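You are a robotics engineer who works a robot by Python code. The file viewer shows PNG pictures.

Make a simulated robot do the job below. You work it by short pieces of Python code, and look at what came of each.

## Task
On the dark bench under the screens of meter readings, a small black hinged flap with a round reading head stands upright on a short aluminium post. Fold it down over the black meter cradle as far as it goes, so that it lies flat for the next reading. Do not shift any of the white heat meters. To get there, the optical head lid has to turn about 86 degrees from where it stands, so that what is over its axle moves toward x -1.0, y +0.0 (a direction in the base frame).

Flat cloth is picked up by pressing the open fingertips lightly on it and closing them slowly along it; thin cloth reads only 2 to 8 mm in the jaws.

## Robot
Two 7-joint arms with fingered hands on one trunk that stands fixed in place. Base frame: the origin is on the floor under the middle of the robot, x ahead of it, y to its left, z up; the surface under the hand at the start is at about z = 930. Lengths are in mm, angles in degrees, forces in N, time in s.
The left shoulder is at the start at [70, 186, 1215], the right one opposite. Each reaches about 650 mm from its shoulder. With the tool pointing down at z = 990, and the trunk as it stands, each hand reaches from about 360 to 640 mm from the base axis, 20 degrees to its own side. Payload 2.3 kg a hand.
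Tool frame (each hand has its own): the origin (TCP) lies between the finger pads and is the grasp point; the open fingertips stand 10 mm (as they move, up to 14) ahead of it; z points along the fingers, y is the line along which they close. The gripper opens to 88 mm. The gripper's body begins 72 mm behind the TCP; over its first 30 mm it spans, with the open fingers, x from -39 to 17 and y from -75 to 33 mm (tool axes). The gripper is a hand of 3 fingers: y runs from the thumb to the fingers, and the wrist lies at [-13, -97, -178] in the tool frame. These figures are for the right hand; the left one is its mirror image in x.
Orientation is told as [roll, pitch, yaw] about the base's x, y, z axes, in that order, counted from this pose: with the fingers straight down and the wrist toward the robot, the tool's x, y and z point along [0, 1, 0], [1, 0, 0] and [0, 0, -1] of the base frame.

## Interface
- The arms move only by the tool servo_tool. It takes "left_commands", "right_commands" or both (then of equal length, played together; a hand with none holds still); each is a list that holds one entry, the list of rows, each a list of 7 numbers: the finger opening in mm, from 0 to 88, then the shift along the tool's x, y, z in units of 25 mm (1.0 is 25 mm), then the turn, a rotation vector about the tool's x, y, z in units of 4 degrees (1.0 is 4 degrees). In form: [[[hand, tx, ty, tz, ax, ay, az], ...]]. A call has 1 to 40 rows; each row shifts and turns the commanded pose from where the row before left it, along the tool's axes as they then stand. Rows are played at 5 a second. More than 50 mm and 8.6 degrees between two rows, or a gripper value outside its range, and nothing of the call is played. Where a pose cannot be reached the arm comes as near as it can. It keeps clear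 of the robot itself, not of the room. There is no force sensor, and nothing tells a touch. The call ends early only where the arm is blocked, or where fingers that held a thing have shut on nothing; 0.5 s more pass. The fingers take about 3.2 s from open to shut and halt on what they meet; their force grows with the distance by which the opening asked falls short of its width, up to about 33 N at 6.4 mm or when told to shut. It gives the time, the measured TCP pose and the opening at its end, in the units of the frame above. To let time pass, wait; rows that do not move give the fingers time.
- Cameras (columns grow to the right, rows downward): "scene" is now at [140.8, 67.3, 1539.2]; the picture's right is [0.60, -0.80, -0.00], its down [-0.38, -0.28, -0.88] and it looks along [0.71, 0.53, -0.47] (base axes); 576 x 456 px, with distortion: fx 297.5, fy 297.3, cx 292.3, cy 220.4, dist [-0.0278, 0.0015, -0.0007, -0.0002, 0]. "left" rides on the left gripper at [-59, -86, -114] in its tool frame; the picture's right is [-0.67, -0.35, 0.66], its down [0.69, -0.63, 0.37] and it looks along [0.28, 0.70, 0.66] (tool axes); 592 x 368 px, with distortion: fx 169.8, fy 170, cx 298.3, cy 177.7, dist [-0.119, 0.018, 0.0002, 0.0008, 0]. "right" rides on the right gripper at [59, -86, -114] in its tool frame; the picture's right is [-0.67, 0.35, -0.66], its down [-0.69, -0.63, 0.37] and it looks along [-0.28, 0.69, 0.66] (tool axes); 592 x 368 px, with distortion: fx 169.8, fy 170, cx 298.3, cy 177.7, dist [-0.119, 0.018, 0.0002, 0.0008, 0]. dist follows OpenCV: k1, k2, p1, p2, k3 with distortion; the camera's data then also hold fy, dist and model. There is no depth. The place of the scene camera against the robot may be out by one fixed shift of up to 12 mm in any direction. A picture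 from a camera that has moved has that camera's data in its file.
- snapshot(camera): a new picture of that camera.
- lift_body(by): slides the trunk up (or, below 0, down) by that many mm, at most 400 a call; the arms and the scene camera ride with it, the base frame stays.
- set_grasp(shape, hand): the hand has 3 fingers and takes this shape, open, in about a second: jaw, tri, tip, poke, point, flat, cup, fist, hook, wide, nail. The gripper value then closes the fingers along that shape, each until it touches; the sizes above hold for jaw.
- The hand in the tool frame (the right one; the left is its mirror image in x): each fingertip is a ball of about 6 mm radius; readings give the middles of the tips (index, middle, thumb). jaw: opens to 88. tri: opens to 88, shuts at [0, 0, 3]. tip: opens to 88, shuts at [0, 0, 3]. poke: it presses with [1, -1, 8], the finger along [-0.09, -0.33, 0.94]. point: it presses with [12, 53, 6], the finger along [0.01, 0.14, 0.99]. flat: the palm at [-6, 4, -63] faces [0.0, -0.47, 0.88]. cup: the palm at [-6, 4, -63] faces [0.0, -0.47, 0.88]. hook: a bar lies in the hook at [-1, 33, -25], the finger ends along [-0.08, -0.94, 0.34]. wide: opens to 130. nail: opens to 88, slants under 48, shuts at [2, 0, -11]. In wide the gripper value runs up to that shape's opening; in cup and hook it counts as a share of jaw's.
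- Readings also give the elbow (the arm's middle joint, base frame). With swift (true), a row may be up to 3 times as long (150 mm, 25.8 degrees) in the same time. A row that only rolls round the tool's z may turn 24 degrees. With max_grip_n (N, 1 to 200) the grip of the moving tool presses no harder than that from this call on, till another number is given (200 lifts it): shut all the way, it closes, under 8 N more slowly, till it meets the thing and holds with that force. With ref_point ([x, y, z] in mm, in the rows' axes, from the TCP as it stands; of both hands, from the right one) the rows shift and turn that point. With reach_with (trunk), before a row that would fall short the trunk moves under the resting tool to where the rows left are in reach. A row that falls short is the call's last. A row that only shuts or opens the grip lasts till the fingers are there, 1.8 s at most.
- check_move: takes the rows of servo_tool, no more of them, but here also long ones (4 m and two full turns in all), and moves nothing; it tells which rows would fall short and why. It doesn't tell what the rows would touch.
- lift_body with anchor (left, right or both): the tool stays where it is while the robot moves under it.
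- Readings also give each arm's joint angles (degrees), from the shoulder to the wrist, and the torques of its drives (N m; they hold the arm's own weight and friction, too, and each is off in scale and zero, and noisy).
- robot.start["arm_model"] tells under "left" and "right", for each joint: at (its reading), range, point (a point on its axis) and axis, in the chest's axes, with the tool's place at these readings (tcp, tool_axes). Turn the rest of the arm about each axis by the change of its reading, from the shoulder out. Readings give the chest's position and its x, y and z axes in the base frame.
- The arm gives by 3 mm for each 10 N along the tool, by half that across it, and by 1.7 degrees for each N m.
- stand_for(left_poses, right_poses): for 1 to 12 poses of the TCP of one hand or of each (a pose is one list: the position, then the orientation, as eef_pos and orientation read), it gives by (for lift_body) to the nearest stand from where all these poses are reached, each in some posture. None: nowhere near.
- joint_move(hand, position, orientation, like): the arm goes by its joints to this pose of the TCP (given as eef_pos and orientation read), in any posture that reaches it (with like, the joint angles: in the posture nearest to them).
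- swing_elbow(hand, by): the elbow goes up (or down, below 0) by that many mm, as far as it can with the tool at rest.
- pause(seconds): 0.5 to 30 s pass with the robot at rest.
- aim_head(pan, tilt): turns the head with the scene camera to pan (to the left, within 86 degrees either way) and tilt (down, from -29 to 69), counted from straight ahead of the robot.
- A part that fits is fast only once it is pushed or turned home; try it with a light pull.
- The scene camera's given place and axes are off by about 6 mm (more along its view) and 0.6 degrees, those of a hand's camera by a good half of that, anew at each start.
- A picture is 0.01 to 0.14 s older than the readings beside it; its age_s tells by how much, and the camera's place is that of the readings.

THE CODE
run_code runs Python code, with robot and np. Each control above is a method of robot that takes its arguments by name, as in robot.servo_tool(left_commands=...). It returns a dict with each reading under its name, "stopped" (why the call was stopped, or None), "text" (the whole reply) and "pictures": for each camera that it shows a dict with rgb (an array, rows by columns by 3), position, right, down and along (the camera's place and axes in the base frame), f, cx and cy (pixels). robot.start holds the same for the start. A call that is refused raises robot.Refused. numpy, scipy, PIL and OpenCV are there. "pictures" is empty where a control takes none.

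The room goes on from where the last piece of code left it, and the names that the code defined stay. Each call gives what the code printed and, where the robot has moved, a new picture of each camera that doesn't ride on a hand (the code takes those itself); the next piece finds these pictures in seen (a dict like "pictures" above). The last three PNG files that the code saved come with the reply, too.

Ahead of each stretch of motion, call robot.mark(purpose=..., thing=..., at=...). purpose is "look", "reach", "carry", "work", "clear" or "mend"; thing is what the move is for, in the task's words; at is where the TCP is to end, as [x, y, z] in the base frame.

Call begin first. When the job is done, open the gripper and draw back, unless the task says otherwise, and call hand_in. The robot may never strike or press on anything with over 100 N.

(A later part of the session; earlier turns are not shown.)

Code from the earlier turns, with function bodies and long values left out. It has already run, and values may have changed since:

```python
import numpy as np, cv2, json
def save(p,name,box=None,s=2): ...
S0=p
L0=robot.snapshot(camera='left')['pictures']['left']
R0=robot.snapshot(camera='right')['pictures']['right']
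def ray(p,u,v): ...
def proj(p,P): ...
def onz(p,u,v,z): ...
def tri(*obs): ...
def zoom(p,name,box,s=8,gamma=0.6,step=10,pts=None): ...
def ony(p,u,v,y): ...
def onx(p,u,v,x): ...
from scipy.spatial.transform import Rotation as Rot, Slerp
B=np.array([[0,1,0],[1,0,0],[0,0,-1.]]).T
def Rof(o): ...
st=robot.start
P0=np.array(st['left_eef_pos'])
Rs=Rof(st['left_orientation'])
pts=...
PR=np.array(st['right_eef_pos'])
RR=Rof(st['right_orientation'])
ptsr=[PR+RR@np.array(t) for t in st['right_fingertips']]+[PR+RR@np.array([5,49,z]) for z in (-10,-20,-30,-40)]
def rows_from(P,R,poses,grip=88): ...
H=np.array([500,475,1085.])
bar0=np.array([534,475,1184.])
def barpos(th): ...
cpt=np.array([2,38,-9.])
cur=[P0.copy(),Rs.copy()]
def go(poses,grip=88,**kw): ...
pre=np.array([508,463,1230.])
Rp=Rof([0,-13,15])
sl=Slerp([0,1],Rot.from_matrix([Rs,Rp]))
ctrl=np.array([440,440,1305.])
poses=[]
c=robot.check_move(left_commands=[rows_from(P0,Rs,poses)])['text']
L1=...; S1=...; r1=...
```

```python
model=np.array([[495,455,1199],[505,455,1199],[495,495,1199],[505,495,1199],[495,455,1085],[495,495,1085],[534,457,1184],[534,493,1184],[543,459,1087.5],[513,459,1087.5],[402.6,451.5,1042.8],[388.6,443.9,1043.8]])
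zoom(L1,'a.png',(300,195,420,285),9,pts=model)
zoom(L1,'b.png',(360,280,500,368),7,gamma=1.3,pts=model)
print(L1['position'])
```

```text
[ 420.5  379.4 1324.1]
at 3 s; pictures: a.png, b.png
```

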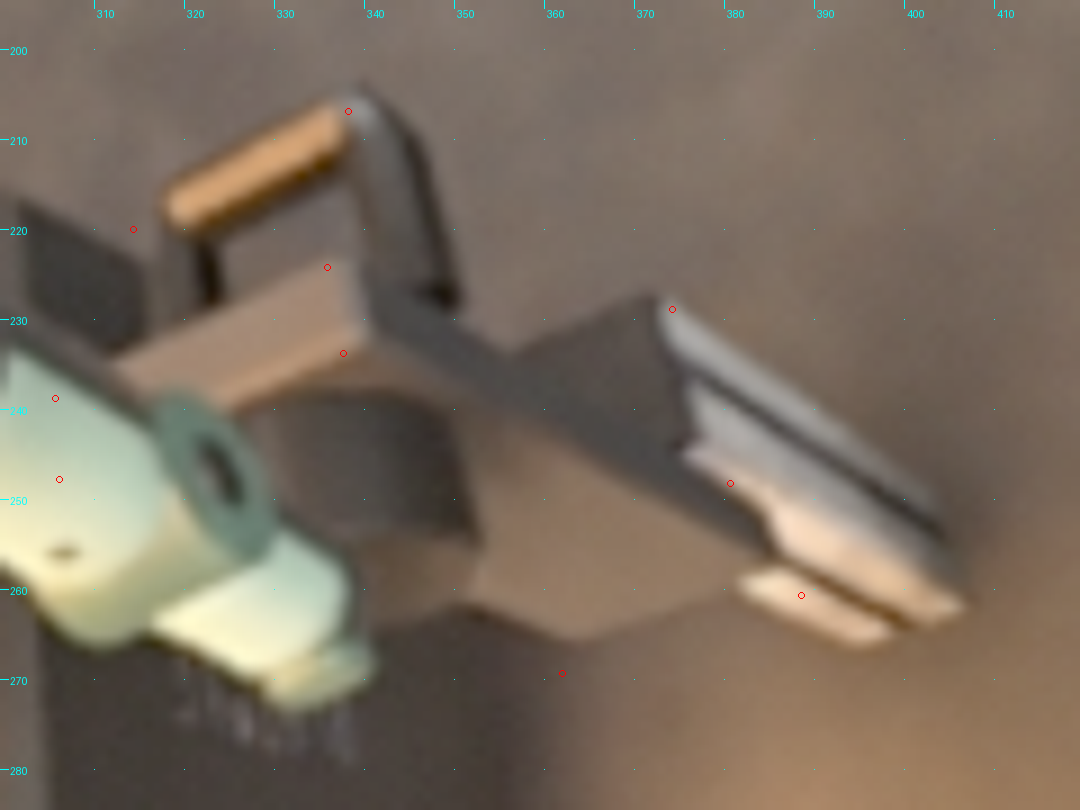

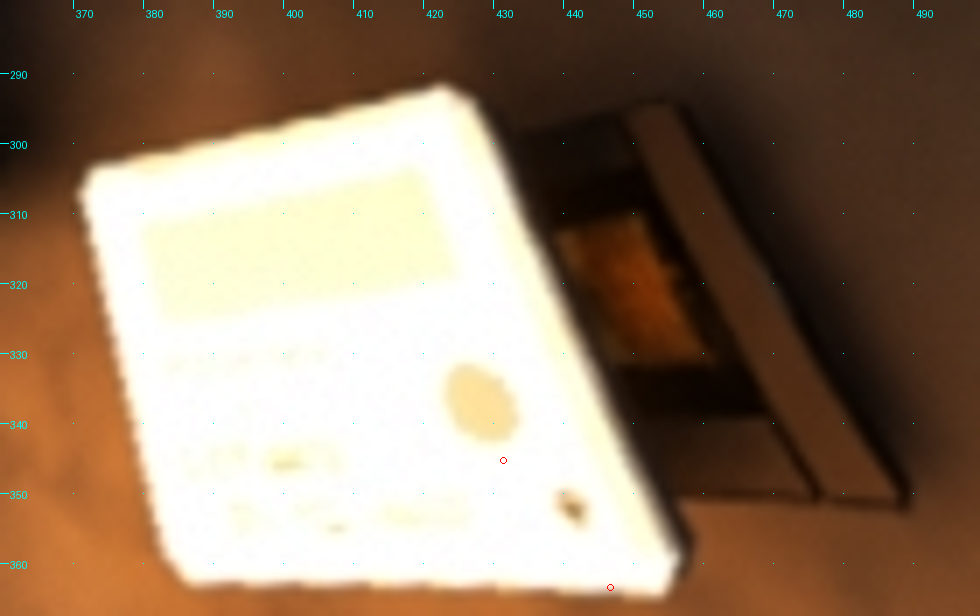

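```python
from scipy.optimize import least_squares
views={'S0':(S0,0),'S1':(S1,0),'L0':(L0,1),'L1':(L1,1),'R0':(R0,2)}
obs={
'red':[('S0',221.3,330),('L0',331,211.3),('L1',428.3,337)],
'blk':[('S0',218.5,335.8),('L0',335,213.2),('L1',441.2,352)],
'crNRb':[('S0',234,376),('L0',358,212.7),('R0',19,132.5)],
'crNRt':[('S0',233,368),('R0',5,125),('L1',489,352),('L0',354.5,212)],
'crFRt':[('S0',252.5,349.5),('R0',64.5,116.3),('L1',456.5,293.5)],
'crFRb':[('S0',253.5,356.5),('R0',69.5,123)],
'postNRb':[('S0',257,325),('R0',86,94.5),('L1',407,262)],
'postNRt':[('S0',254,283),('R0',61,39.5),('L1',376.5,244)],
'postFRt':[('S0',262.5,277.5),('R0',84.5,40.5),('L0',302.5,177.5),('L1',373,227)],
'flapBR':[('S0',249.5,289.7),('R0',46,45.5),('L1',385.5,257.5)],
'flapBL':[('S0',237.5,284),('L0',301.5,195.5),('L1',363,266)],
'flapTRf':[('S0',245.8,248.5),('L1',340.3,232.5)],
'flapTRb':[('S0',248.7,246),('L1',338.5,222.8)],
'barmid':[('S0',252.3,243),('L1',328.3,213.5)],
'meterFR':[('S0',243.5,321),('L0',328.5,195.5),('R0',27,75),('L1',424.5,291.5)],
'meterFL':[('S0',218,304),('L0',309,212.5),('L1',370.5,304)],
'green':[('S0',192.5,296),('L1',331.5,316)],
'm2red':[('S0',349,364),('R0',161.7,155.2),('L0',375.5,136.3)],
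'm3red':[('S0',433,410.5),('R0',213,199.7),('L0',411.5,101)],
'stool':[('S0',445,156.3),('L0',249.5,88),('L1',313,75),('R0',313.3,48.5)],
'alarm':[('S0',497.5,77),('L0',218.5,49.5),('L1',288.7,36.2),('R0',361.3,27.7)],
}
names=list(obs)
def corr(p,c):
    A=np.array([p['right'],p['down'],p['along']]).T
    A2=A@Rot.from_rotvec(c[3:],degrees=True).as_matrix()
    q=dict(p);q['position']=p['position']+A@c[:3];q['right'],q['down'],q['along']=A2.T
    return q
X0=np.array([tri(*[(views[v][0],a,b) for v,a,b in obs[n]])[0] for n in names])
def res(x):
    C=x[:18].reshape(3,6);X=x[18:].reshape(-1,3);r=[]
    cams={k:corr(p,C[i]) for k,(p,i) in views.items()}
    for n,P in zip(names,X):
        for v,a,b in obs[n]: r+=list((proj(cams[v],P)[0]-[a,b])/(1.5 if v=='R0' else 0.7))
    r+=list(C[0]/[5,5,7,.5,.5,.5])+list(C[1]/[2.5,2.5,3,.3,.3,.3])+list(C[2]/[2.5,2.5,3,.3,.3,.3])
    return np.array(r)
sol=least_squares(res,np.r_[np.zeros(18),X0.ravel()],loss='soft_l1',x_scale='jac')
C=sol.x[:18].reshape(3,6);print(C.round(2),np.sqrt(np.mean(sol.fun**2)))
X=dict(zip(names,sol.x[18:].reshape(-1,3)))
for n,x0 in zip(names,X0): print(n,X[n].round(1),x0)
```

```text
[[-2.2   8.46  2.48  0.21  0.28  0.03]
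 [-1.77  0.46 -0.99 -0.13  0.22  0.09]
 [ 1.46 -0.22  2.43  0.01  0.32  0.01]] 0.45646922340035584
red [ 407.3  455.8 1030.2] [ 408.   455.2 1034.5]
blk [ 393.4  448.4 1030.4] [ 394.2  447.9 1034.6]
crNRb [389.3 410.9 936.2] [384.5 406.3 951.7]
crNRt [389.2 411.8 960.8] [388.3 411.6 966.2]
crFRt [450.8 411.1 959.5] [448.4 410.6 966.7]
crFRb [450.3 410.9 935.7] [441.4 402.1 956.6]
postNRb [524.6 468.1 936.3] [520.  465.5 946.5]
postNRt [ 526.3  469.3 1071.1] [ 520.5  464.5 1082.2]
postFRt [ 551.4  464.3 1075.6] [ 545.   459.8 1086.2]
flapBR [ 506.   465.2 1063.6] [ 500.4  460.4 1075.1]
flapBL [ 502.7  501.  1068.8] [ 500.8  498.4 1075.6]
flapTRf [ 502.5  461.5 1185. ] [ 493.3  451.3 1201. ]
flapTRb [ 511.9  460.1 1187.4] [ 500.5  449.3 1204.4]
barmid [ 541.5  480.6 1171.8] [ 526.7  466.6 1191.4]
meterFR [ 456.   439.5 1028.5] [ 452.9  435.5 1037.7]
meterFL [ 456.1  522.2 1029.8] [ 455.8  520.4 1036.1]
green [ 450.6  617.3 1006. ] [ 450.9  616.7 1010. ]
m2red [ 505.2  203.3 1018.7] [ 500.5  204.  1029.4]
m3red [ 514.2   47.4 1009.6] [ 508.5   50.8 1019.5]
stool [3760.3  638.   629.5] [3587.6  624.3  673. ]
alarm [7365.5  621.6 1361.5] [6702.2  591.7 1374.1]
at 3 s; pictures: none, as the robot has not moved
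```

```python
P1=np.array(r1['left_eef_pos']);R1=Rof(r1['left_orientation'])
tips=np.array(st['left_fingertips'])
known=[('S0',P0+Rs@tips[0],167,233.5),('L0',P0+Rs@tips[0],292,173),('R0',PR+RR@np.array(st['right_fingertips'][0]),301.5,170.5),('R0',PR+RR@np.array(st['right_fingertips'][1]),310,179.3)]
def res2(x):
    C=x[:18].reshape(3,6);X=dict(zip(names,x[18:].reshape(-1,3)))
    r=list(res(x))
    for v,P,a,b in known: r+=list((proj(corr(views[v][0],C[views[v][1]]),P)[0]-[a,b])/1.2)
    for n in ('crNRb','crFRb','postNRb'): r.append((X[n][2]-930)/6)
    r+=[(X['flapTRf'][1]-X['flapBR'][1])/1.5,(X['flapTRb'][1]-X['flapTRf'][1])/1,(X['flapBR'][2]-X['flapBL'][2])/1.5]
    return np.array(r)
sol=least_squares(res2,sol.x,loss='soft_l1',x_scale='jac')
C=sol.x[:18].reshape(3,6);print(C.round(2),np.sqrt(np.mean(sol.fun**2)))
X=dict(zip(names,sol.x[18:].reshape(-1,3)))
for n in names: print(n,X[n].round(1))
L1c=corr(L1,C[1]);S0c=corr(S0,C[0]);S1c=corr(S1,C[0])
yr=X['flapTRf'][1]
for n,uv in dict(legtop_root=(341,225),legbot_root=(350.5,229),legtop_end=(339,204.5),legbot_end=(346,209.5),botback=(384,252.5),botfront=(385.5,257.5)).items(): print(n,ony(L1c,*uv,yr+1).round(1))
for n,uv in dict(barmid=(328.3,213.5),bar_back=(326.5,209.7),bar_front=(330,217.5),headtopfront=(338,253)).items(): print(n,ony(L1c,*uv,yr+19).round(1))
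print('head',ony(S0c,233.7,256,yr+19))
zoom(S1c,'a.png',(205,180,285,300),8,pts=[P1+R1@t for t in tips])
```

```text
[[-2.88 10.36  0.81  0.15  0.38  0.02]
 [-0.75  0.97 -1.11 -0.18  0.35  0.06]
 [ 2.19  1.54  2.   -0.1   0.38 -0.07]] 0.47324037259569146
red [ 406.3  455.3 1026.9]
blk [ 392.3  447.8 1027.3]
crNRb [388.4 410.5 931.8]
crNRt [388.  410.8 957.6]
crFRt [450.  410.1 955.9]
crFRb [450.1 410.8 930.6]
postNRb [524.5 467.7 931.5]
postNRt [ 526.2  469.  1067.8]
postFRt [ 551.5  464.1 1072.2]
flapBR [ 505.1  463.4 1063.2]
flapBL [ 503.3  501.9 1063.4]
flapTRf [ 504.   462.8 1180.2]
flapTRb [ 514.9  462.7 1180.8]
barmid [ 543.3  482.  1167.2]
meterFR [ 455.4  438.9 1025.3]
meterFL [ 455.6  522.2 1026.1]
green [ 450.   617.7 1002.2]
m2red [ 505.   201.8 1014.8]
m3red [ 514.    45.1 1005.6]
stool [3827.8  641.7  608.3]
alarm [7636.5  631.1 1349. ]
legtop_root [ 515.9  463.8 1173.6]
legbot_root [ 518.4  463.8 1153. ]
legtop_end [ 547.5  463.8 1167.5]
legbot_end [ 547.3  463.8 1151.9]
botback [ 511.8  463.8 1063.3]
botfront [ 504.1  463.8 1064.1]
barmid [ 543.2  481.8 1167.4]
bar_back [ 547.9  481.8 1170.1]
bar_front [ 538.2  481.8 1165. ]
headtopfront [ 493.1  481.8 1160.8]
head [ 484.95716271  481.84539762 1163.68903096]
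at 3 s; pictures: a.png
```

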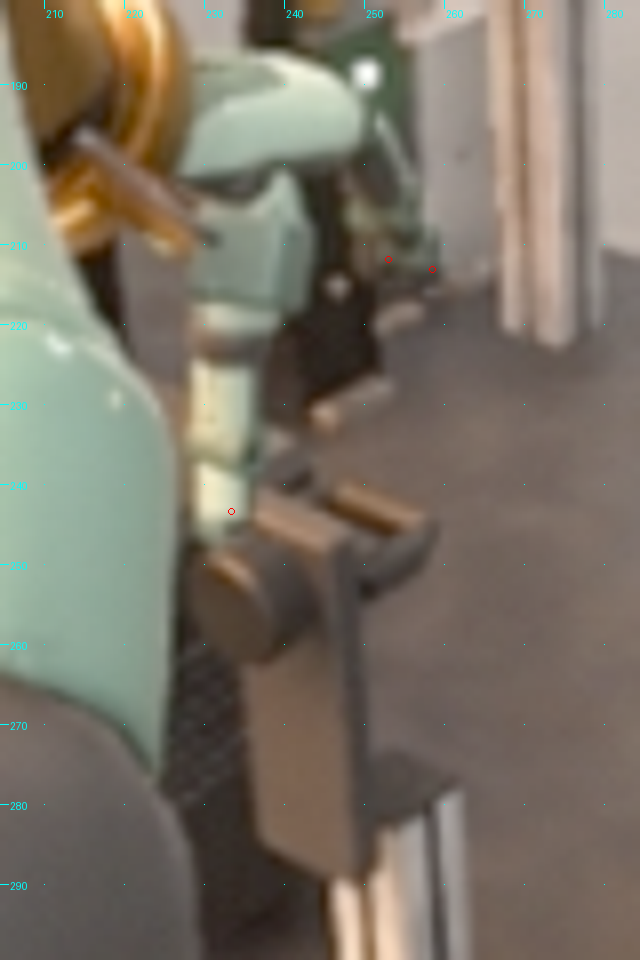

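```python
def ontoolx(p,P,R,u,v,x=0):
    o,d=ray(p,u,v);o=R.T@(o-P);d=R.T@d;return (o+d*(x-o[0])/d[0]).round(1)
for n,uv in dict(tip=(331,263),ring=(315,253),j=(291,238),thenar=(263,210),thenar_in=(278,193),thenar_in2=(289,212),j_in=(299,228),ring_in=(322,240)).items(): print(n,ontoolx(L1c,P1,R1,*uv,0),ontoolx(L1c,P1,R1,*uv,-8))
for n,uv in dict(tip=(167,233.5),dip=(162,228),pip=(153,215),mcp=(133,187),mid_in=(154,223),prox_in=(140,205)).items(): print(n,ontoolx(S0c,P0,Rs,*uv,-5))
```

```text
tip [  0.  -52.5  -4. ] [ -8.  -57.  -19.5]
ring [  0.  -45.5 -18. ] [ -8.  -51.1 -31.6]
j [  0.  -36.5 -36.8] [ -8.  -43.3 -47.7]
thenar [  0.  -19.2 -53.7] [ -8.  -28.4 -62.3]
thenar_in [  0.    5.4 -31.9] [ -8.   -7.3 -43.6]
thenar_in2 [  0.  -13.  -27.7] [ -8.  -23.1 -39.9]
j_in [  0.  -26.5 -23.7] [ -8.  -34.7 -36.5]
ring_in [  0.  -33.3  -0.1] [ -8.  -40.6 -16.2]
tip [-5.  50.   2.4]
dip [-5.  45.6 -6.9]
pip [ -5.   38.9 -26.2]
mcp [ -5.   25.5 -63.1]
mid_in [ -5.   37.9 -16.7]
prox_in [ -5.   27.9 -42.3]
at 3 s; pictures: none, as the robot has not moved
```

```python
H=np.array([511,482,1066.]);bar0=np.array([543,482,1166.])
cur=[P1.copy(),R1.copy()]
R2=Rof([0,-7,15]);T2=bar0-R2@np.array([2,27,-5.])
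sl=Slerp([0,1],Rot.from_matrix([R1,R2]))
ctrl=np.array([T2[0]+1,T2[1],1205])
poses=[]
for t in np.linspace(0,1,8)[1:]:
    s=t*t*(3-2*t)
    poses.append(((1-s)**2*P1+2*s*(1-s)*ctrl+s*s*T2,sl(s).as_matrix()))
def arcpose(th,c=None):
    f=th/86
    R=Rof([0,-7-36*f**1.5,15-9*f])
    if c is None: c=np.array([2,33.5+1.2*f,-6+3*f])
    return barpos(th)-R@c,R
test=poses+[arcpose(t) for t in np.linspace(0,92,12)]
c=robot.check_move(left_commands=[rows_from(*cur,test)])['text'];print(T2,c)
if 'every row' in c:
    robot.mark(purpose='reach',thing='optical head lid',at=T2.round(1).tolist())
    r2=go(poses)
    L2=robot.snapshot(camera='left')['pictures']['left'];S2=robot.snapshot(camera='scene')['pictures']['scene']
    L2c=corr(L2,C[1]);S2c=corr(S2,C[0])
    mp=[X[n] for n in ('flapTRf','flapTRb','barmid','flapBR','flapBL','postFRt')]
    zoom(L2c,'a.png',(245,140,425,290),6,pts=mp);zoom(S2c,'b.png',(205,200,285,320),8,pts=mp)
```

```text
[ 518.22062086  473.28983301 1157.74679697] every row is in reach
left fingertips at the last pose, as now bent (base frame): [[421.0, 474.0, 1102.0], [421.0, 488.0, 1102.0], [353.0, 472.0, 1030.0]]
stopped None cmd [ 518.2  473.3 1157.7] [-0. -7. 15.]
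left_eef_pos [519.6, 474.5, 1157.9]
left_orientation [0.1, -7.1, 15.2]
left_grip_width 87.7
left_shape jaw
left_fingertips [[-5.2, 48.8, 2.4], [9.0, 50.2, 3.0], [-0.1, -50.9, 1.2]]
left_joint angles [113.4, 22.2, -76.9, 33.4, -90.1, 62.8, 134.5]
left_joint torques [7.12, -2.01, -1.18, -1.28, 0.3, -0.23, 0.09]
left_elbow [257.9, 294.3, 1292.0]
left joints allow a turn about the tool's z of [0.0, -30.0]
chest position [6.7, 4.4, 1215.5]
at 5 s; pictures: scene, a.png, b.png
```

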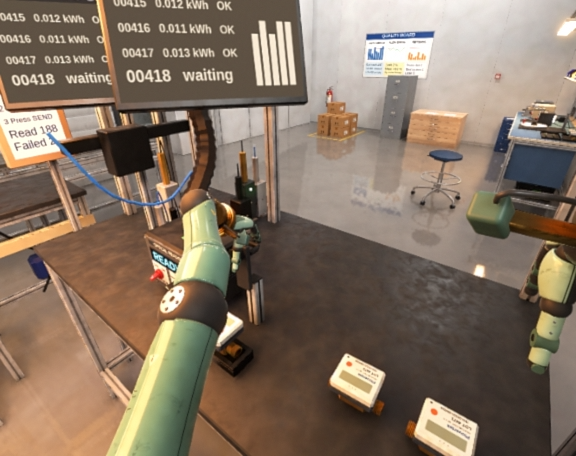

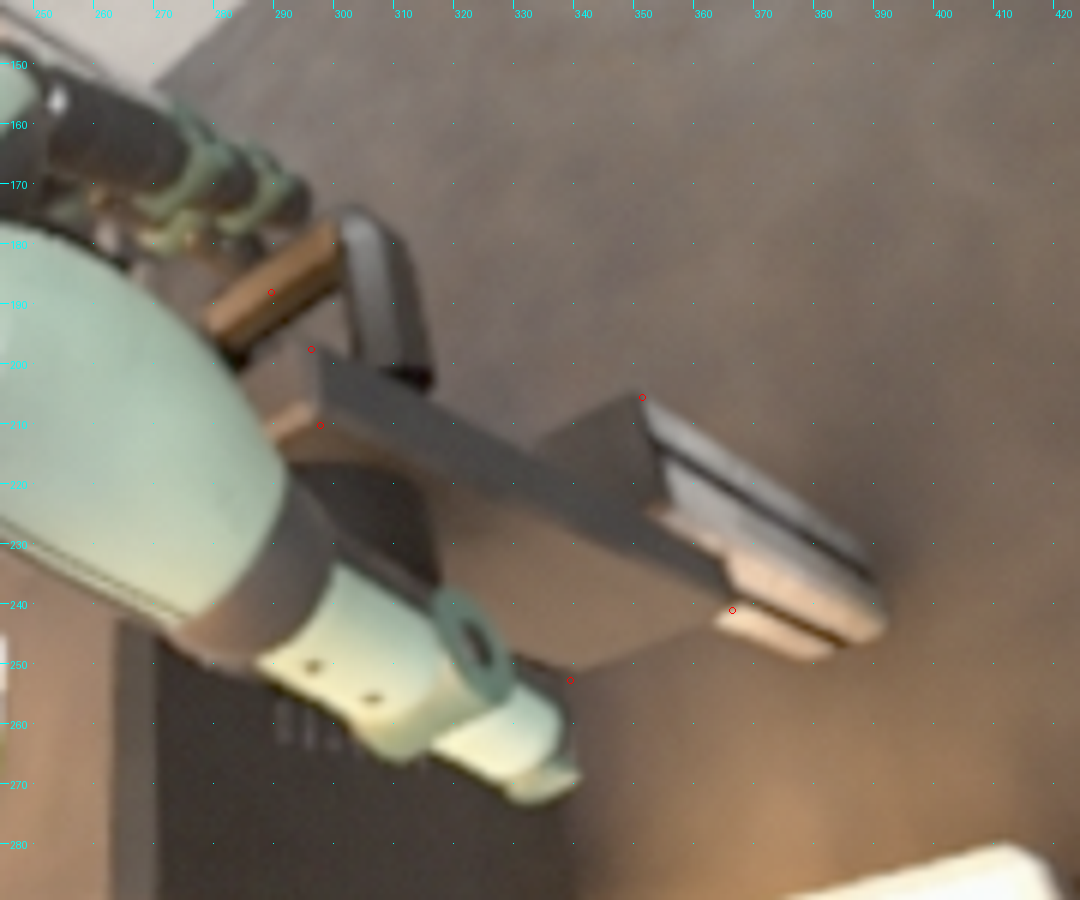

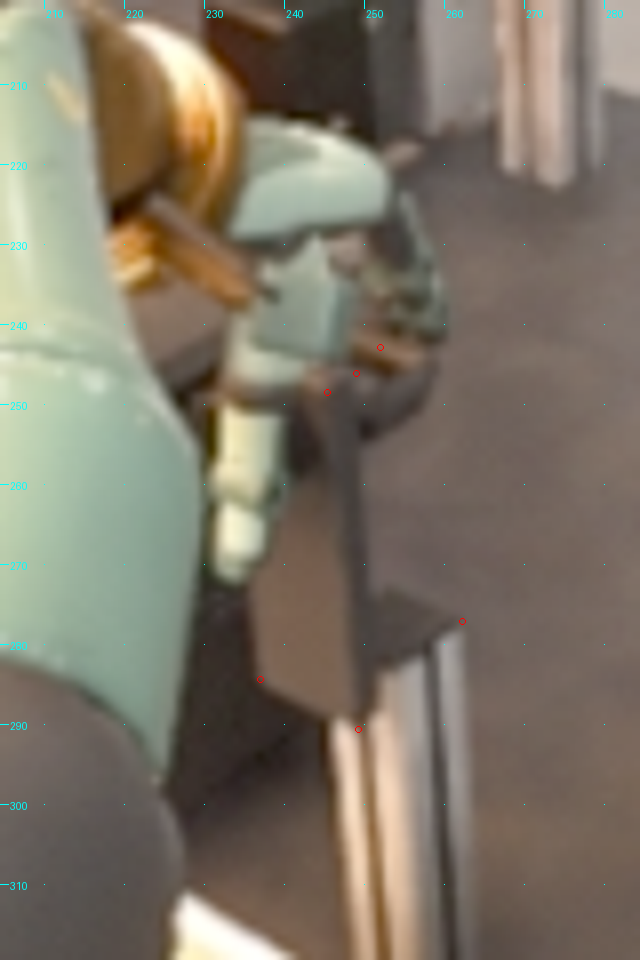

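```python
views['L2']=(L2,1)
for n,uv in dict(flapTRf=(297.7,208),flapTRb=(296.5,195.7),barmid=(290,186),flapBR=(367.5,239),flapBL=(340,251.5),postFRt=(351.5,204.5),postNRb=(392.5,244)).items(): obs[n].append(('L2',*uv))
sol=least_squares(res2,sol.x,loss='soft_l1',x_scale='jac')
C=sol.x[:18].reshape(3,6);print(C.round(2),np.sqrt(np.mean(sol.fun**2)))
X=dict(zip(names,sol.x[18:].reshape(-1,3)))
for n in names[:16]: print(n,X[n].round(1))
L1c=corr(L1,C[1]);L2c=corr(L2,C[1]);S0c=corr(S0,C[0])
P2=np.array(r2['left_eef_pos']);R2m=Rof(r2['left_orientation'])
print('bar in tool',R2m.T@(X['barmid']-P2))
print(tri((L1c,328.3,213.5),(L2c,290,186)),tri((L1c,338.5,222.8),(L2c,296.5,195.7)),tri((L1c,350.5,229),(L2c,316.5,204.5)),tri((L1c,339,204.5),(L2c,302.5,173.5)))
```

```text
[[-3.48 10.32  0.6   0.22  0.5  -0.27]
 [-0.51  2.13 -0.17  0.06  0.34 -0.28]
 [ 1.64  1.76  2.64 -0.    0.6  -0.04]] 0.5566177950121747
red [ 408.1  454.6 1026.2]
blk [ 394.1  447.2 1026.5]
crNRb [390.4 408.8 931.7]
crNRt [390.2 410.  956.5]
crFRt [452.1 409.3 955.3]
crFRb [452.2 409.4 930.5]
postNRb [527.4 466.7 931. ]
postNRt [ 528.   468.8 1066.7]
postFRt [ 553.4  463.6 1071.9]
flapBR [ 507.1  461.7 1063.6]
flapBL [ 504.8  500.6 1063.6]
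flapTRf [ 503.9  461.4 1181.6]
flapTRb [ 514.6  461.2 1182. ]
barmid [ 543.1  480.2 1168.5]
meterFR [ 457.1  438.4 1024.2]
meterFL [ 457.1  521.1 1025.9]
bar in tool [-0.62981044 25.32066824 -7.57224582]
(array([ 542.5,  480. , 1169. ]), [0.7, 0.7]) (array([ 514.4,  461. , 1182.2]), [0.3, 0.3]) (array([ 516.3,  460.9, 1157.9]), [0.5, 0.5]) (array([ 545.4,  461.7, 1170.5]), [0.5, 0.5])
at 5 s; pictures: none, as the robot has not moved
```

```python
H=np.array([513,480.5,1066.]);bar0=np.array([543,480.5,1168.])
cur=[P2.copy(),R2m.copy()]
poses=[arcpose(t) for t in (-2.5,0,3,7,12,18,24,30,36,42,47,50)]
robot.mark(purpose='work',thing='optical head lid',at=arcpose(88)[0].round(1).tolist())
r3=go(poses)
def rotp(P,th): return H+Rot.from_euler('y',-th,degrees=True).apply(np.array(P)-H)
def look(th):
    L=corr(robot.snapshot(camera='left')['pictures']['left'],C[1]);S=corr(robot.snapshot(camera='scene')['pictures']['scene'],C[0])
    mp=[rotp(X[n],th) for n in ('flapTRf','flapTRb','barmid','flapBR','flapBL')]+[X['postFRt']]
    zoom(L,'a.png',(245,125,425,290),6,pts=mp);zoom(S,'b.png',(175,230,285,380),6,pts=mp)
    return L,S
L3,S3=look(50)
```

```text
Traceback (most recent call last):
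  File "code14", line 4, in <module>
    poses=[arcpose(t) for t in (-2.5,0,3,7,12,18,24,30,36,42,47,50)]
           ~~~~~~~^^^
  File "code12", line 13, in arcpose
    R=Rof([0,-7-36*f**1.5,15-9*f])
  File "code5", line 4, in Rof
    def Rof(o): return Rot.from_euler('xyz',o,degrees=True).as_matrix()@B
                       ~~~~~~~~~~~~~~^^^^^^^^^^^^^^^^^^^^^^
TypeError: float() argument must be a string or a real number, not 'complex'
at 5 s; pictures: none, as the robot has not moved
```

```python
poses=[arcpose(t) for t in (0,3,7,12,18,24,30,36,42,47,50)]
robot.mark(purpose='work',thing='optical head lid',at=arcpose(88)[0].round(1).tolist())
r3=go(poses)
def rotp(P,th): return H+Rot.from_euler('y',-th,degrees=True).apply(np.array(P)-H)
def look(th):
    L=corr(robot.snapshot(camera='left')['pictures']['left'],C[1]);S=corr(robot.snapshot(camera='scene')['pictures']['scene'],C[0])
    mp=[rotp(X[n],th) for n in ('flapTRf','flapTRb','barmid','flapBR','flapBL')]+[X['postFRt']]
    zoom(L,'a.png',(245,125,425,290),6,pts=mp);zoom(S,'b.png',(175,230,285,380),6,pts=mp)
    return L,S
L3,S3=look(50)
```

```text
stopped None cmd [ 425.1  473.5 1137.3] [  0.  -23.    9.8]
left_eef_pos [423.2, 472.7, 1136.0]
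left_orientation [0.1, -22.9, 9.5]
left_grip_width 87.2
left_shape jaw
left_fingertips [[-5.3, 48.6, 2.9], [9.3, 50.5, 4.3], [-0.1, -50.9, 1.2]]
left_joint angles [131.8, 14.2, -67.9, 94.9, -66.5, 67.3, 68.2]
left_joint torques [4.07, -1.89, -1.63, -1.14, 0.1, 0.14, 0.13]
left_elbow [237.4, 262.4, 1354.8]
left joints allow a turn about the tool's z of [60.0, -60.0]
chest position [6.0, 2.9, 1215.3]
at 8 s; pictures: scene, a.png, b.png
```

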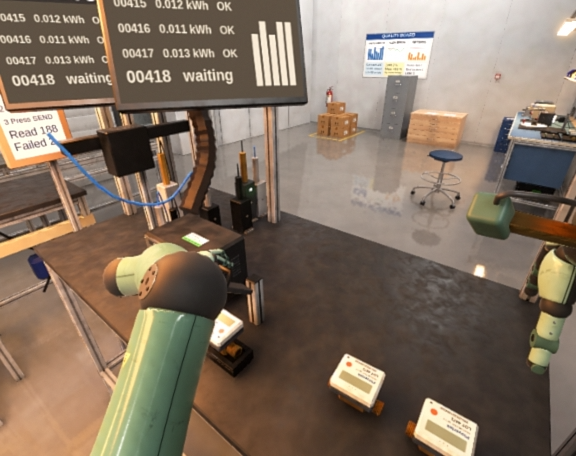

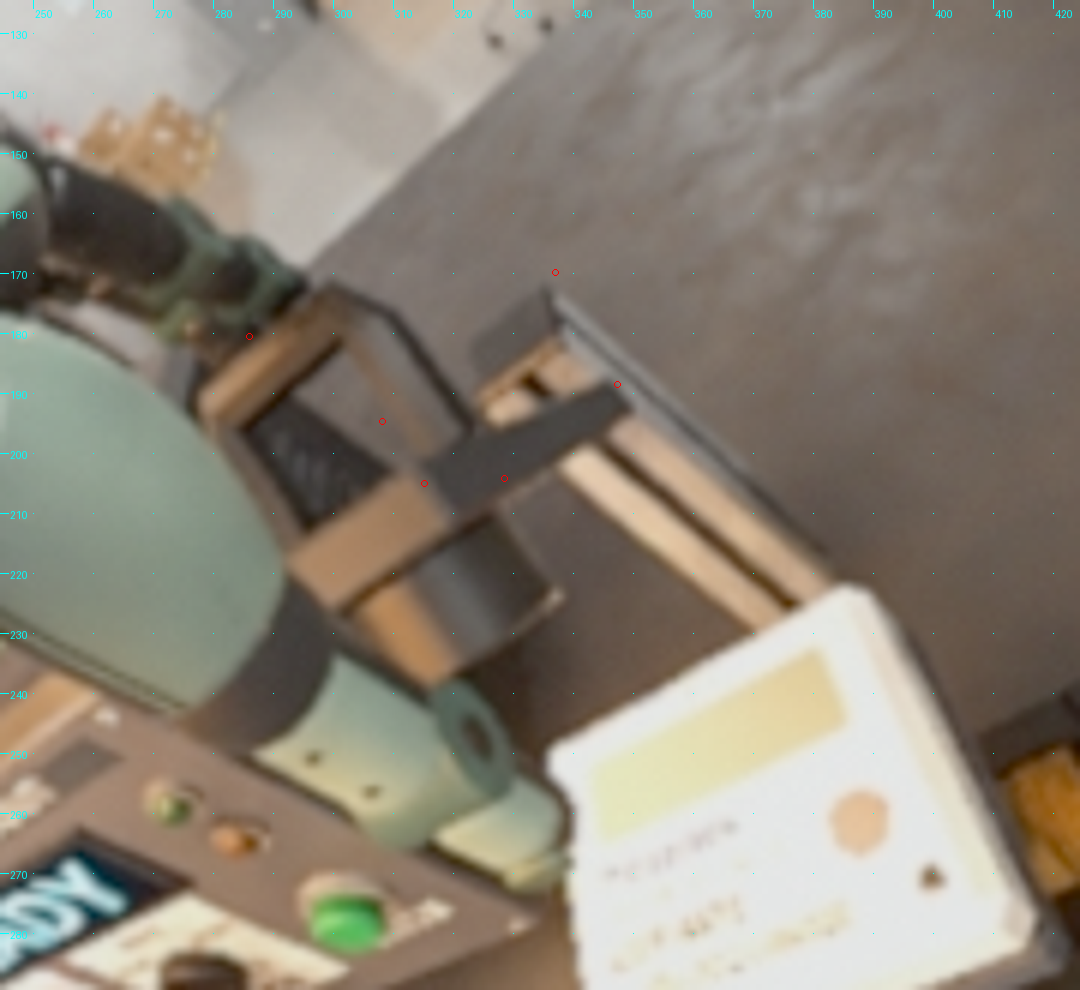

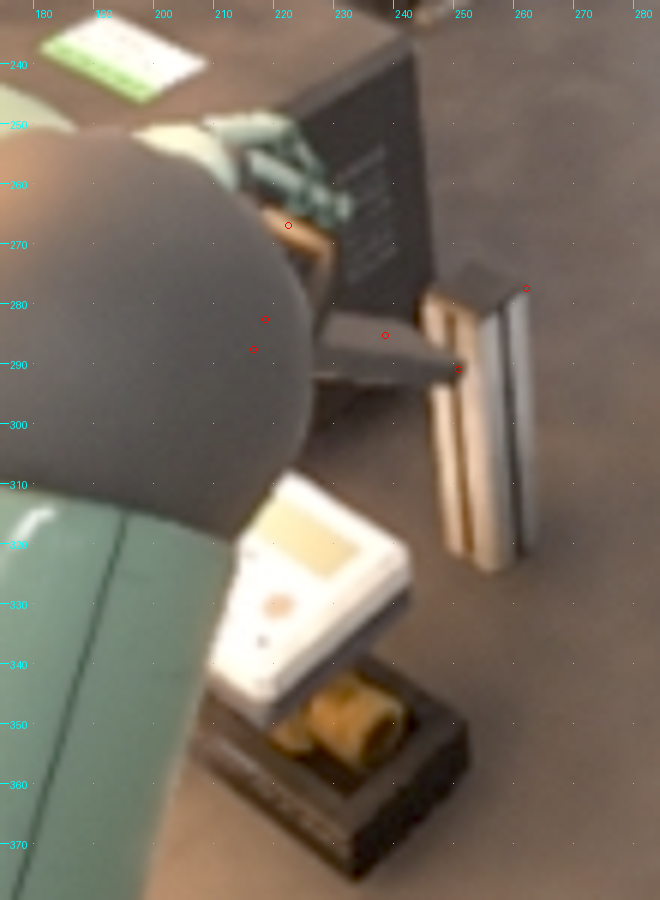

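```python
P3=np.array(r3['left_eef_pos']);R3=Rof(r3['left_orientation'])
L3raw=robot.snapshot(camera='left')['pictures']['left'];S3raw=robot.snapshot(camera='scene')['pictures']['scene']
views['L3']=(L3raw,1);views['S3']=(S3raw,0)
for n,uv in dict(red=(387.7,261.3),blk=(399.7,270.5),postFRt=(336,172.5),meterFR=(386.5,221.5),meterFL=(335,250.5),green=(302,279)).items(): obs[n].append(('L3',*uv))
mov=[('L3',0,'flapTRb',314.5,202.5),('L3',0,'flapTRf',320.5,212),('L3',0,'barmid',289,182),('L3',0,'flapBR',350.5,192.5),('S3',0,'flapBR',250.5,293.5),('S3',0,'barmid',222.5,267.3)]
def res3(x,nm=1):
    h=x[-2-nm:-nm];th=x[-nm:];y=x[:-2-nm]
    C=y[:18].reshape(3,6);X=dict(zip(names,y[18:].reshape(-1,3)))
    r=list(res2(y));Hh=np.array([h[0],480,h[1]])
    for v,i,n,a,b in mov:
        P=Hh+Rot.from_euler('y',-th[i],degrees=True).apply(X[n]-Hh)
        r+=list((proj(corr(views[v][0],C[views[v][1]]),P)[0]-[a,b])/0.8)
    return np.array(r)
sol3=least_squares(res3,np.r_[sol.x,513,1066,52],loss='soft_l1',x_scale='jac')
C=sol3.x[:18].reshape(3,6);print(C.round(2),np.sqrt(np.mean(sol3.fun**2)),sol3.x[-3:],sol3.fun[-12:].round(1))
X=dict(zip(names,sol3.x[18:-3].reshape(-1,3)))
for n in names[:16]: print(n,X[n].round(1))
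H=np.array([sol3.x[-3],480.5,sol3.x[-2]]);th3=sol3.x[-1]
print('bar in tool',R3.T@(rotp(X['barmid'],th3)-P3))
for n in ('flapTRf','flapTRb','barmid','flapBR'):print(n,rotp(X[n],86).round(1))
```

```text
[[-2.67 11.44  0.55  0.27  0.45  0.07]
 [-0.33  1.62  0.96 -0.06  0.28  0.05]
 [ 2.02  1.41  2.76 -0.12  0.46  0.02]] 0.6936132857217449 [ 519.00709654 1059.72862556   50.44391192] [-0.2 -0.4  0.4 -0.2 -0.9  2.6 -0.1 -0.2 -0.1  0.3  0.9  0.7]
red [ 408.1  457.  1025.8]
blk [ 394.1  449.3 1026.3]
crNRb [390.3 411.  930.7]
crNRt [390.  412.1 955.5]
crFRt [452.1 411.3 953.8]
crFRb [451.8 411.  929.9]
postNRb [527.4 468.6 930.1]
postNRt [ 528.4  470.3 1065.9]
postFRt [ 554.9  466.2 1069. ]
flapBR [ 507.4  462.9 1063.1]
flapBL [ 505.3  502.  1063.1]
flapTRf [ 505.   462.2 1180.9]
flapTRb [ 514.9  461.6 1181.9]
barmid [ 548.9  484.3 1163.6]
meterFR [ 457.5  441.3 1021.7]
meterFL [ 457.6  525.4 1023.1]
bar in tool [ 5.67307733 38.35477213  2.15872614]
flapTRf [ 397.2  462.2 1054.2]
flapTRb [ 396.8  461.6 1064.1]
barmid [ 417.4  484.3 1096.8]
flapBR [ 514.8  462.9 1048.4]
at 8 s; pictures: none, as the robot has not moved
```

```python
bar3=P3+R3@np.array([2,36.3,0.5]);bar3[1]=481.5
def arc2(th):
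    f=min((th-th3)/(86-th3),1)
    R=Rof([0,-23-18*f,9.5-4*f])
    return rotp(bar3,th-th3)-R@np.array([2,36.3-0.7*f,0.5-1.5*f]),R
cur=[P3.copy(),R3.copy()]
poses=[arc2(t) for t in (53,58,64,70,75,79,82,84.5,86,87)]
c=robot.check_move(left_commands=[rows_from(*cur,poses)])['text'];print(c)
if 'every row' in c:
    robot.mark(purpose='work',thing='optical head lid',at=poses[-1][0].round(1).tolist())
    r4=go(poses)
    L4,S4=look(86)
```

```text
every row is in reach
left fingertips at the last pose, as now bent (base frame): [[426.0, 473.0, 1102.0], [426.0, 487.0, 1102.0], [350.0, 471.0, 1038.0]]
stopped None cmd [ 389.   477.  1070.4] [ -0.  -41.    5.5]
left_eef_pos [387.0, 476.6, 1071.0]
left_orientation [-0.2, -40.9, 6.0]
left_grip_width 88.0
left_shape jaw
left_fingertips [[-5.1, 50.7, 2.0], [10.6, 49.6, 2.7], [-0.1, -50.9, 1.2]]
left_joint angles [126.3, 35.3, -56.5, 102.1, -51.7, 88.4, 34.1]
left_joint torques [3.99, -2.88, -1.42, -0.56, 0.05, 0.34, 0.0]
left_elbow [218.4, 332.8, 1311.0]
left joints allow a turn about the tool's z of [340.0, -250.0]
chest position [5.5, 3.4, 1215.3]
at 11 s; pictures: scene, a.png, b.png
```

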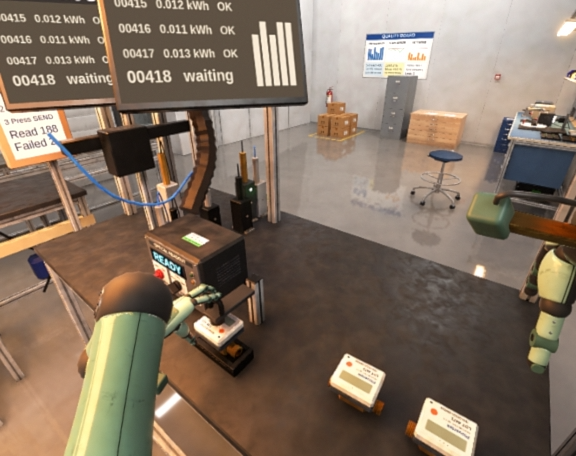

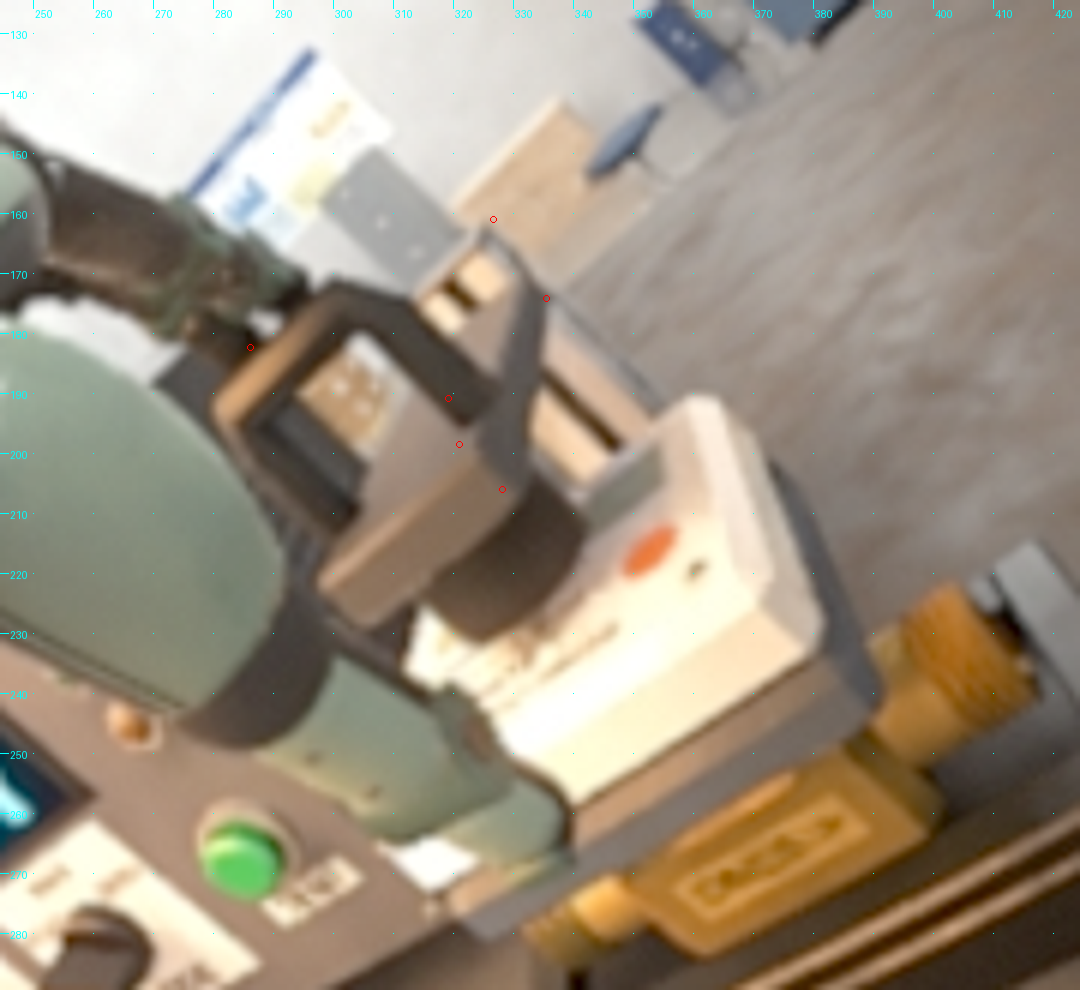

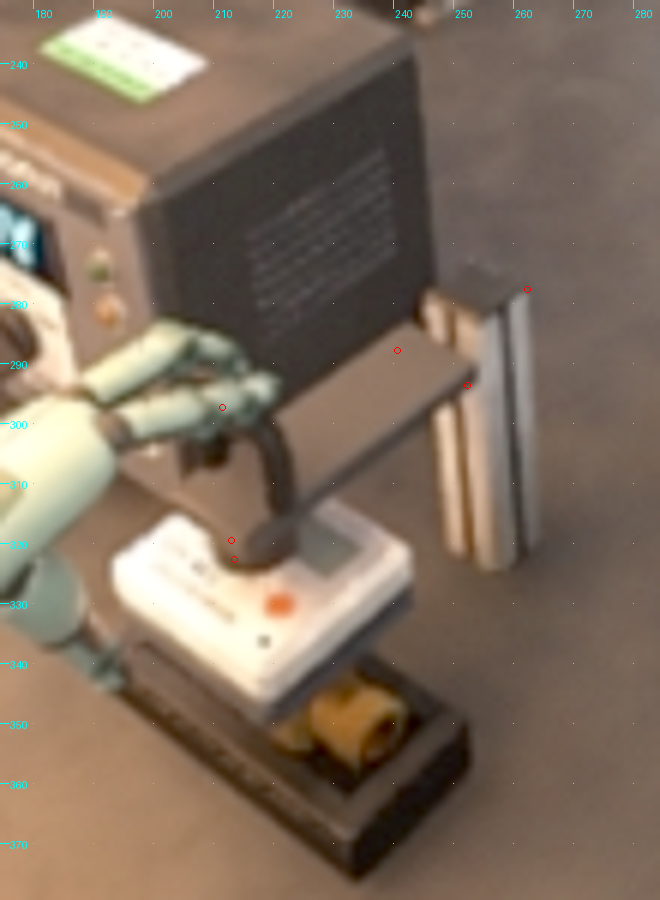

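```python
P4=np.array(r4['left_eef_pos']);R4=Rof(r4['left_orientation'])
L4raw=robot.snapshot(camera='left')['pictures']['left'];S4raw=robot.snapshot(camera='scene')['pictures']['scene']
for n,uv in dict(TRb=(323,197.5),TRf=(331,207),BRb=(333,170),BRf=(336,175)).items():print(n,ony(L4,*uv,462).round(1))
cur=[P4.copy(),R4.copy()]
d=np.array([-0.2,0,-1.])
poses=[(P4+d*k,R4) for k in (1.2,2.4,3.2)]
robot.mark(purpose='work',thing='optical head lid',at=poses[-1][0].round(1).tolist())
r5=go(poses)
L5,S5=look(86)
```

```text
TRb [ 403.1  462.  1062.1]
TRf [ 399.7  462.  1051.1]
BRb [ 519.6  462.  1055.3]
BRf [ 509.2  462.  1048.2]
stopped None cmd [ 386.4  476.6 1067.8] [ -0.2 -40.9   6. ]
left_eef_pos [387.2, 474.9, 1068.3]
left_orientation [-0.2, -41.1, 6.0]
left_grip_width 88.1
left_shape jaw
left_fingertips [[-5.1, 50.7, 2.0], [9.6, 49.9, 2.5], [-0.1, -50.9, 1.2]]
left_joint angles [125.8, 35.8, -55.8, 102.0, -51.4, 88.5, 33.6]
left_joint torques [3.06, -2.75, -0.74, -0.25, -0.09, 0.03, -0.01]
left_elbow [218.0, 335.0, 1308.3]
left joints allow a turn about the tool's z of [340.0, -250.0]
chest position [4.9, 2.8, 1215.8]
at 12 s; pictures: scene, a.png, b.png
```

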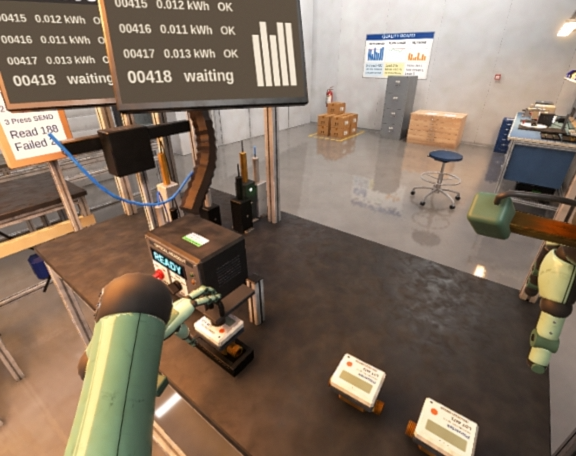

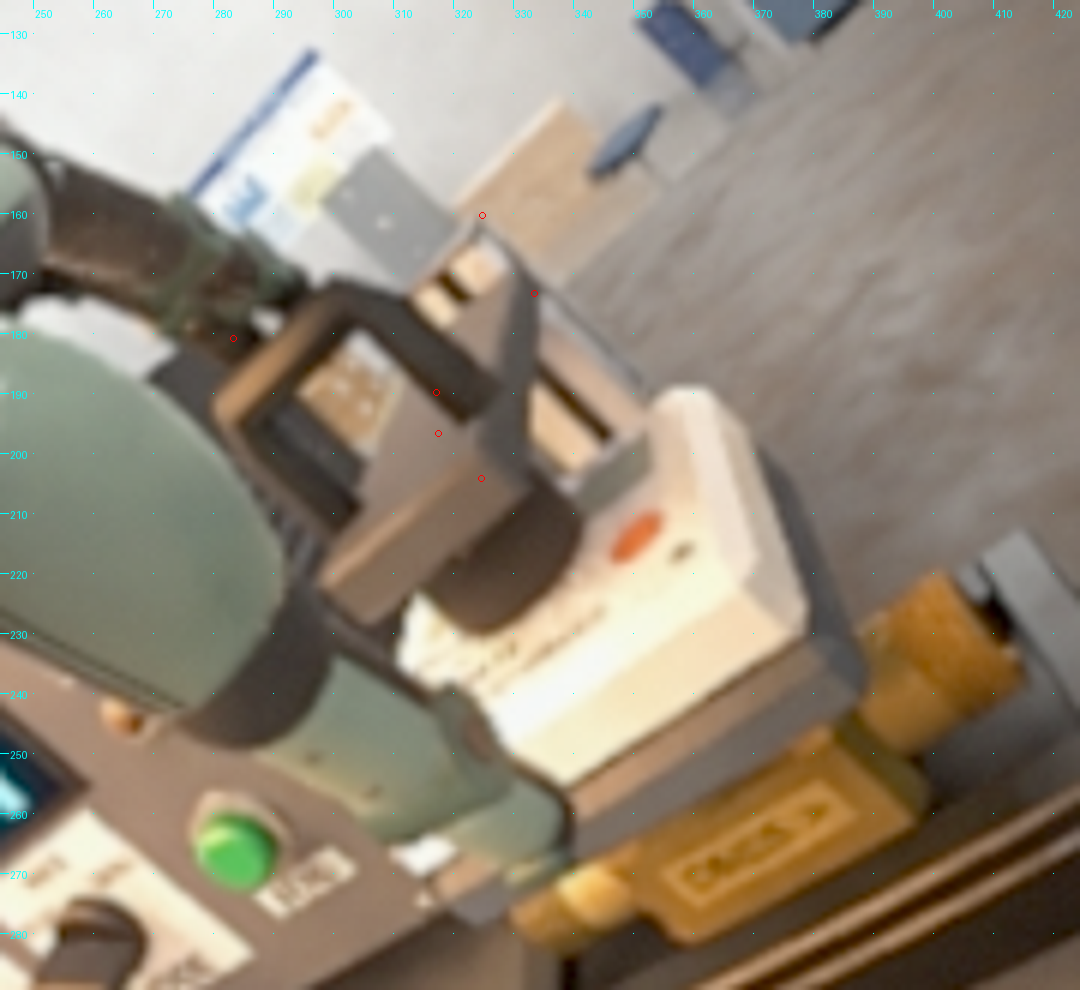

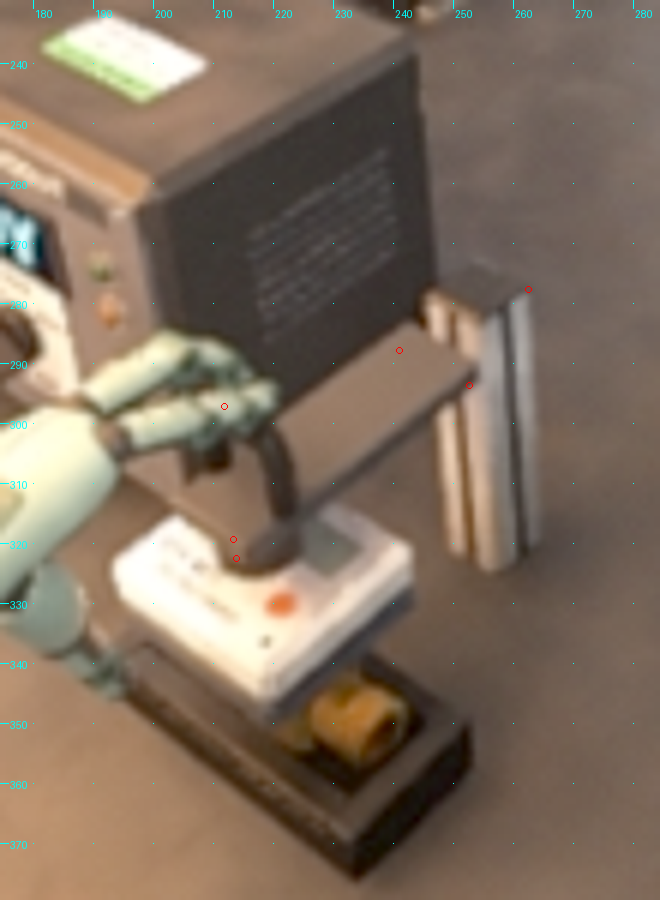

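```python
P5=np.array(r5['left_eef_pos']);R5=Rof(r5['left_orientation'])
for n,uv in dict(TRb=(323,197.5),TRf=(331,207),BRb=(331.5,169),BRf=(334.5,174)).items():print(n,ony(L5,*uv,462).round(1))
cur=[P5.copy(),R5.copy()]
d=np.array([-0.25,0,-1.])
poses=[(P5+d*k,R5) for k in (1.5,3,4.2,5.2)]
robot.mark(purpose='work',thing='optical head lid',at=poses[-1][0].round(1).tolist())
r6=go(poses)
L6,S6=look(88)
```

```text
TRb [ 406.  462. 1058.]
TRf [ 402.6  462.  1046.6]
BRb [ 523.1  462.  1054.4]
BRf [ 512.6  462.  1047.1]
stopped None cmd [ 385.9  474.9 1063.1] [ -0.2 -41.1   6. ]
left_eef_pos [384.9, 474.1, 1066.4]
left_orientation [-0.2, -41.5, 6.0]
left_grip_width 86.5
left_shape jaw
left_fingertips [[-5.8, 52.2, 2.5], [9.7, 51.9, 3.5], [-0.1, -50.9, 1.2]]
left_joint angles [125.1, 36.6, -55.1, 101.7, -51.2, 89.0, 32.9]
left_joint torques [1.39, -1.07, -1.05, 0.31, -0.8, -0.62, -0.01]
left_elbow [218.2, 339.0, 1304.1]
left joints allow a turn about the tool's z of [340.0, -250.0]
chest position [4.2, 2.3, 1217.1]
at 13 s; pictures: scene, a.png, b.png
```

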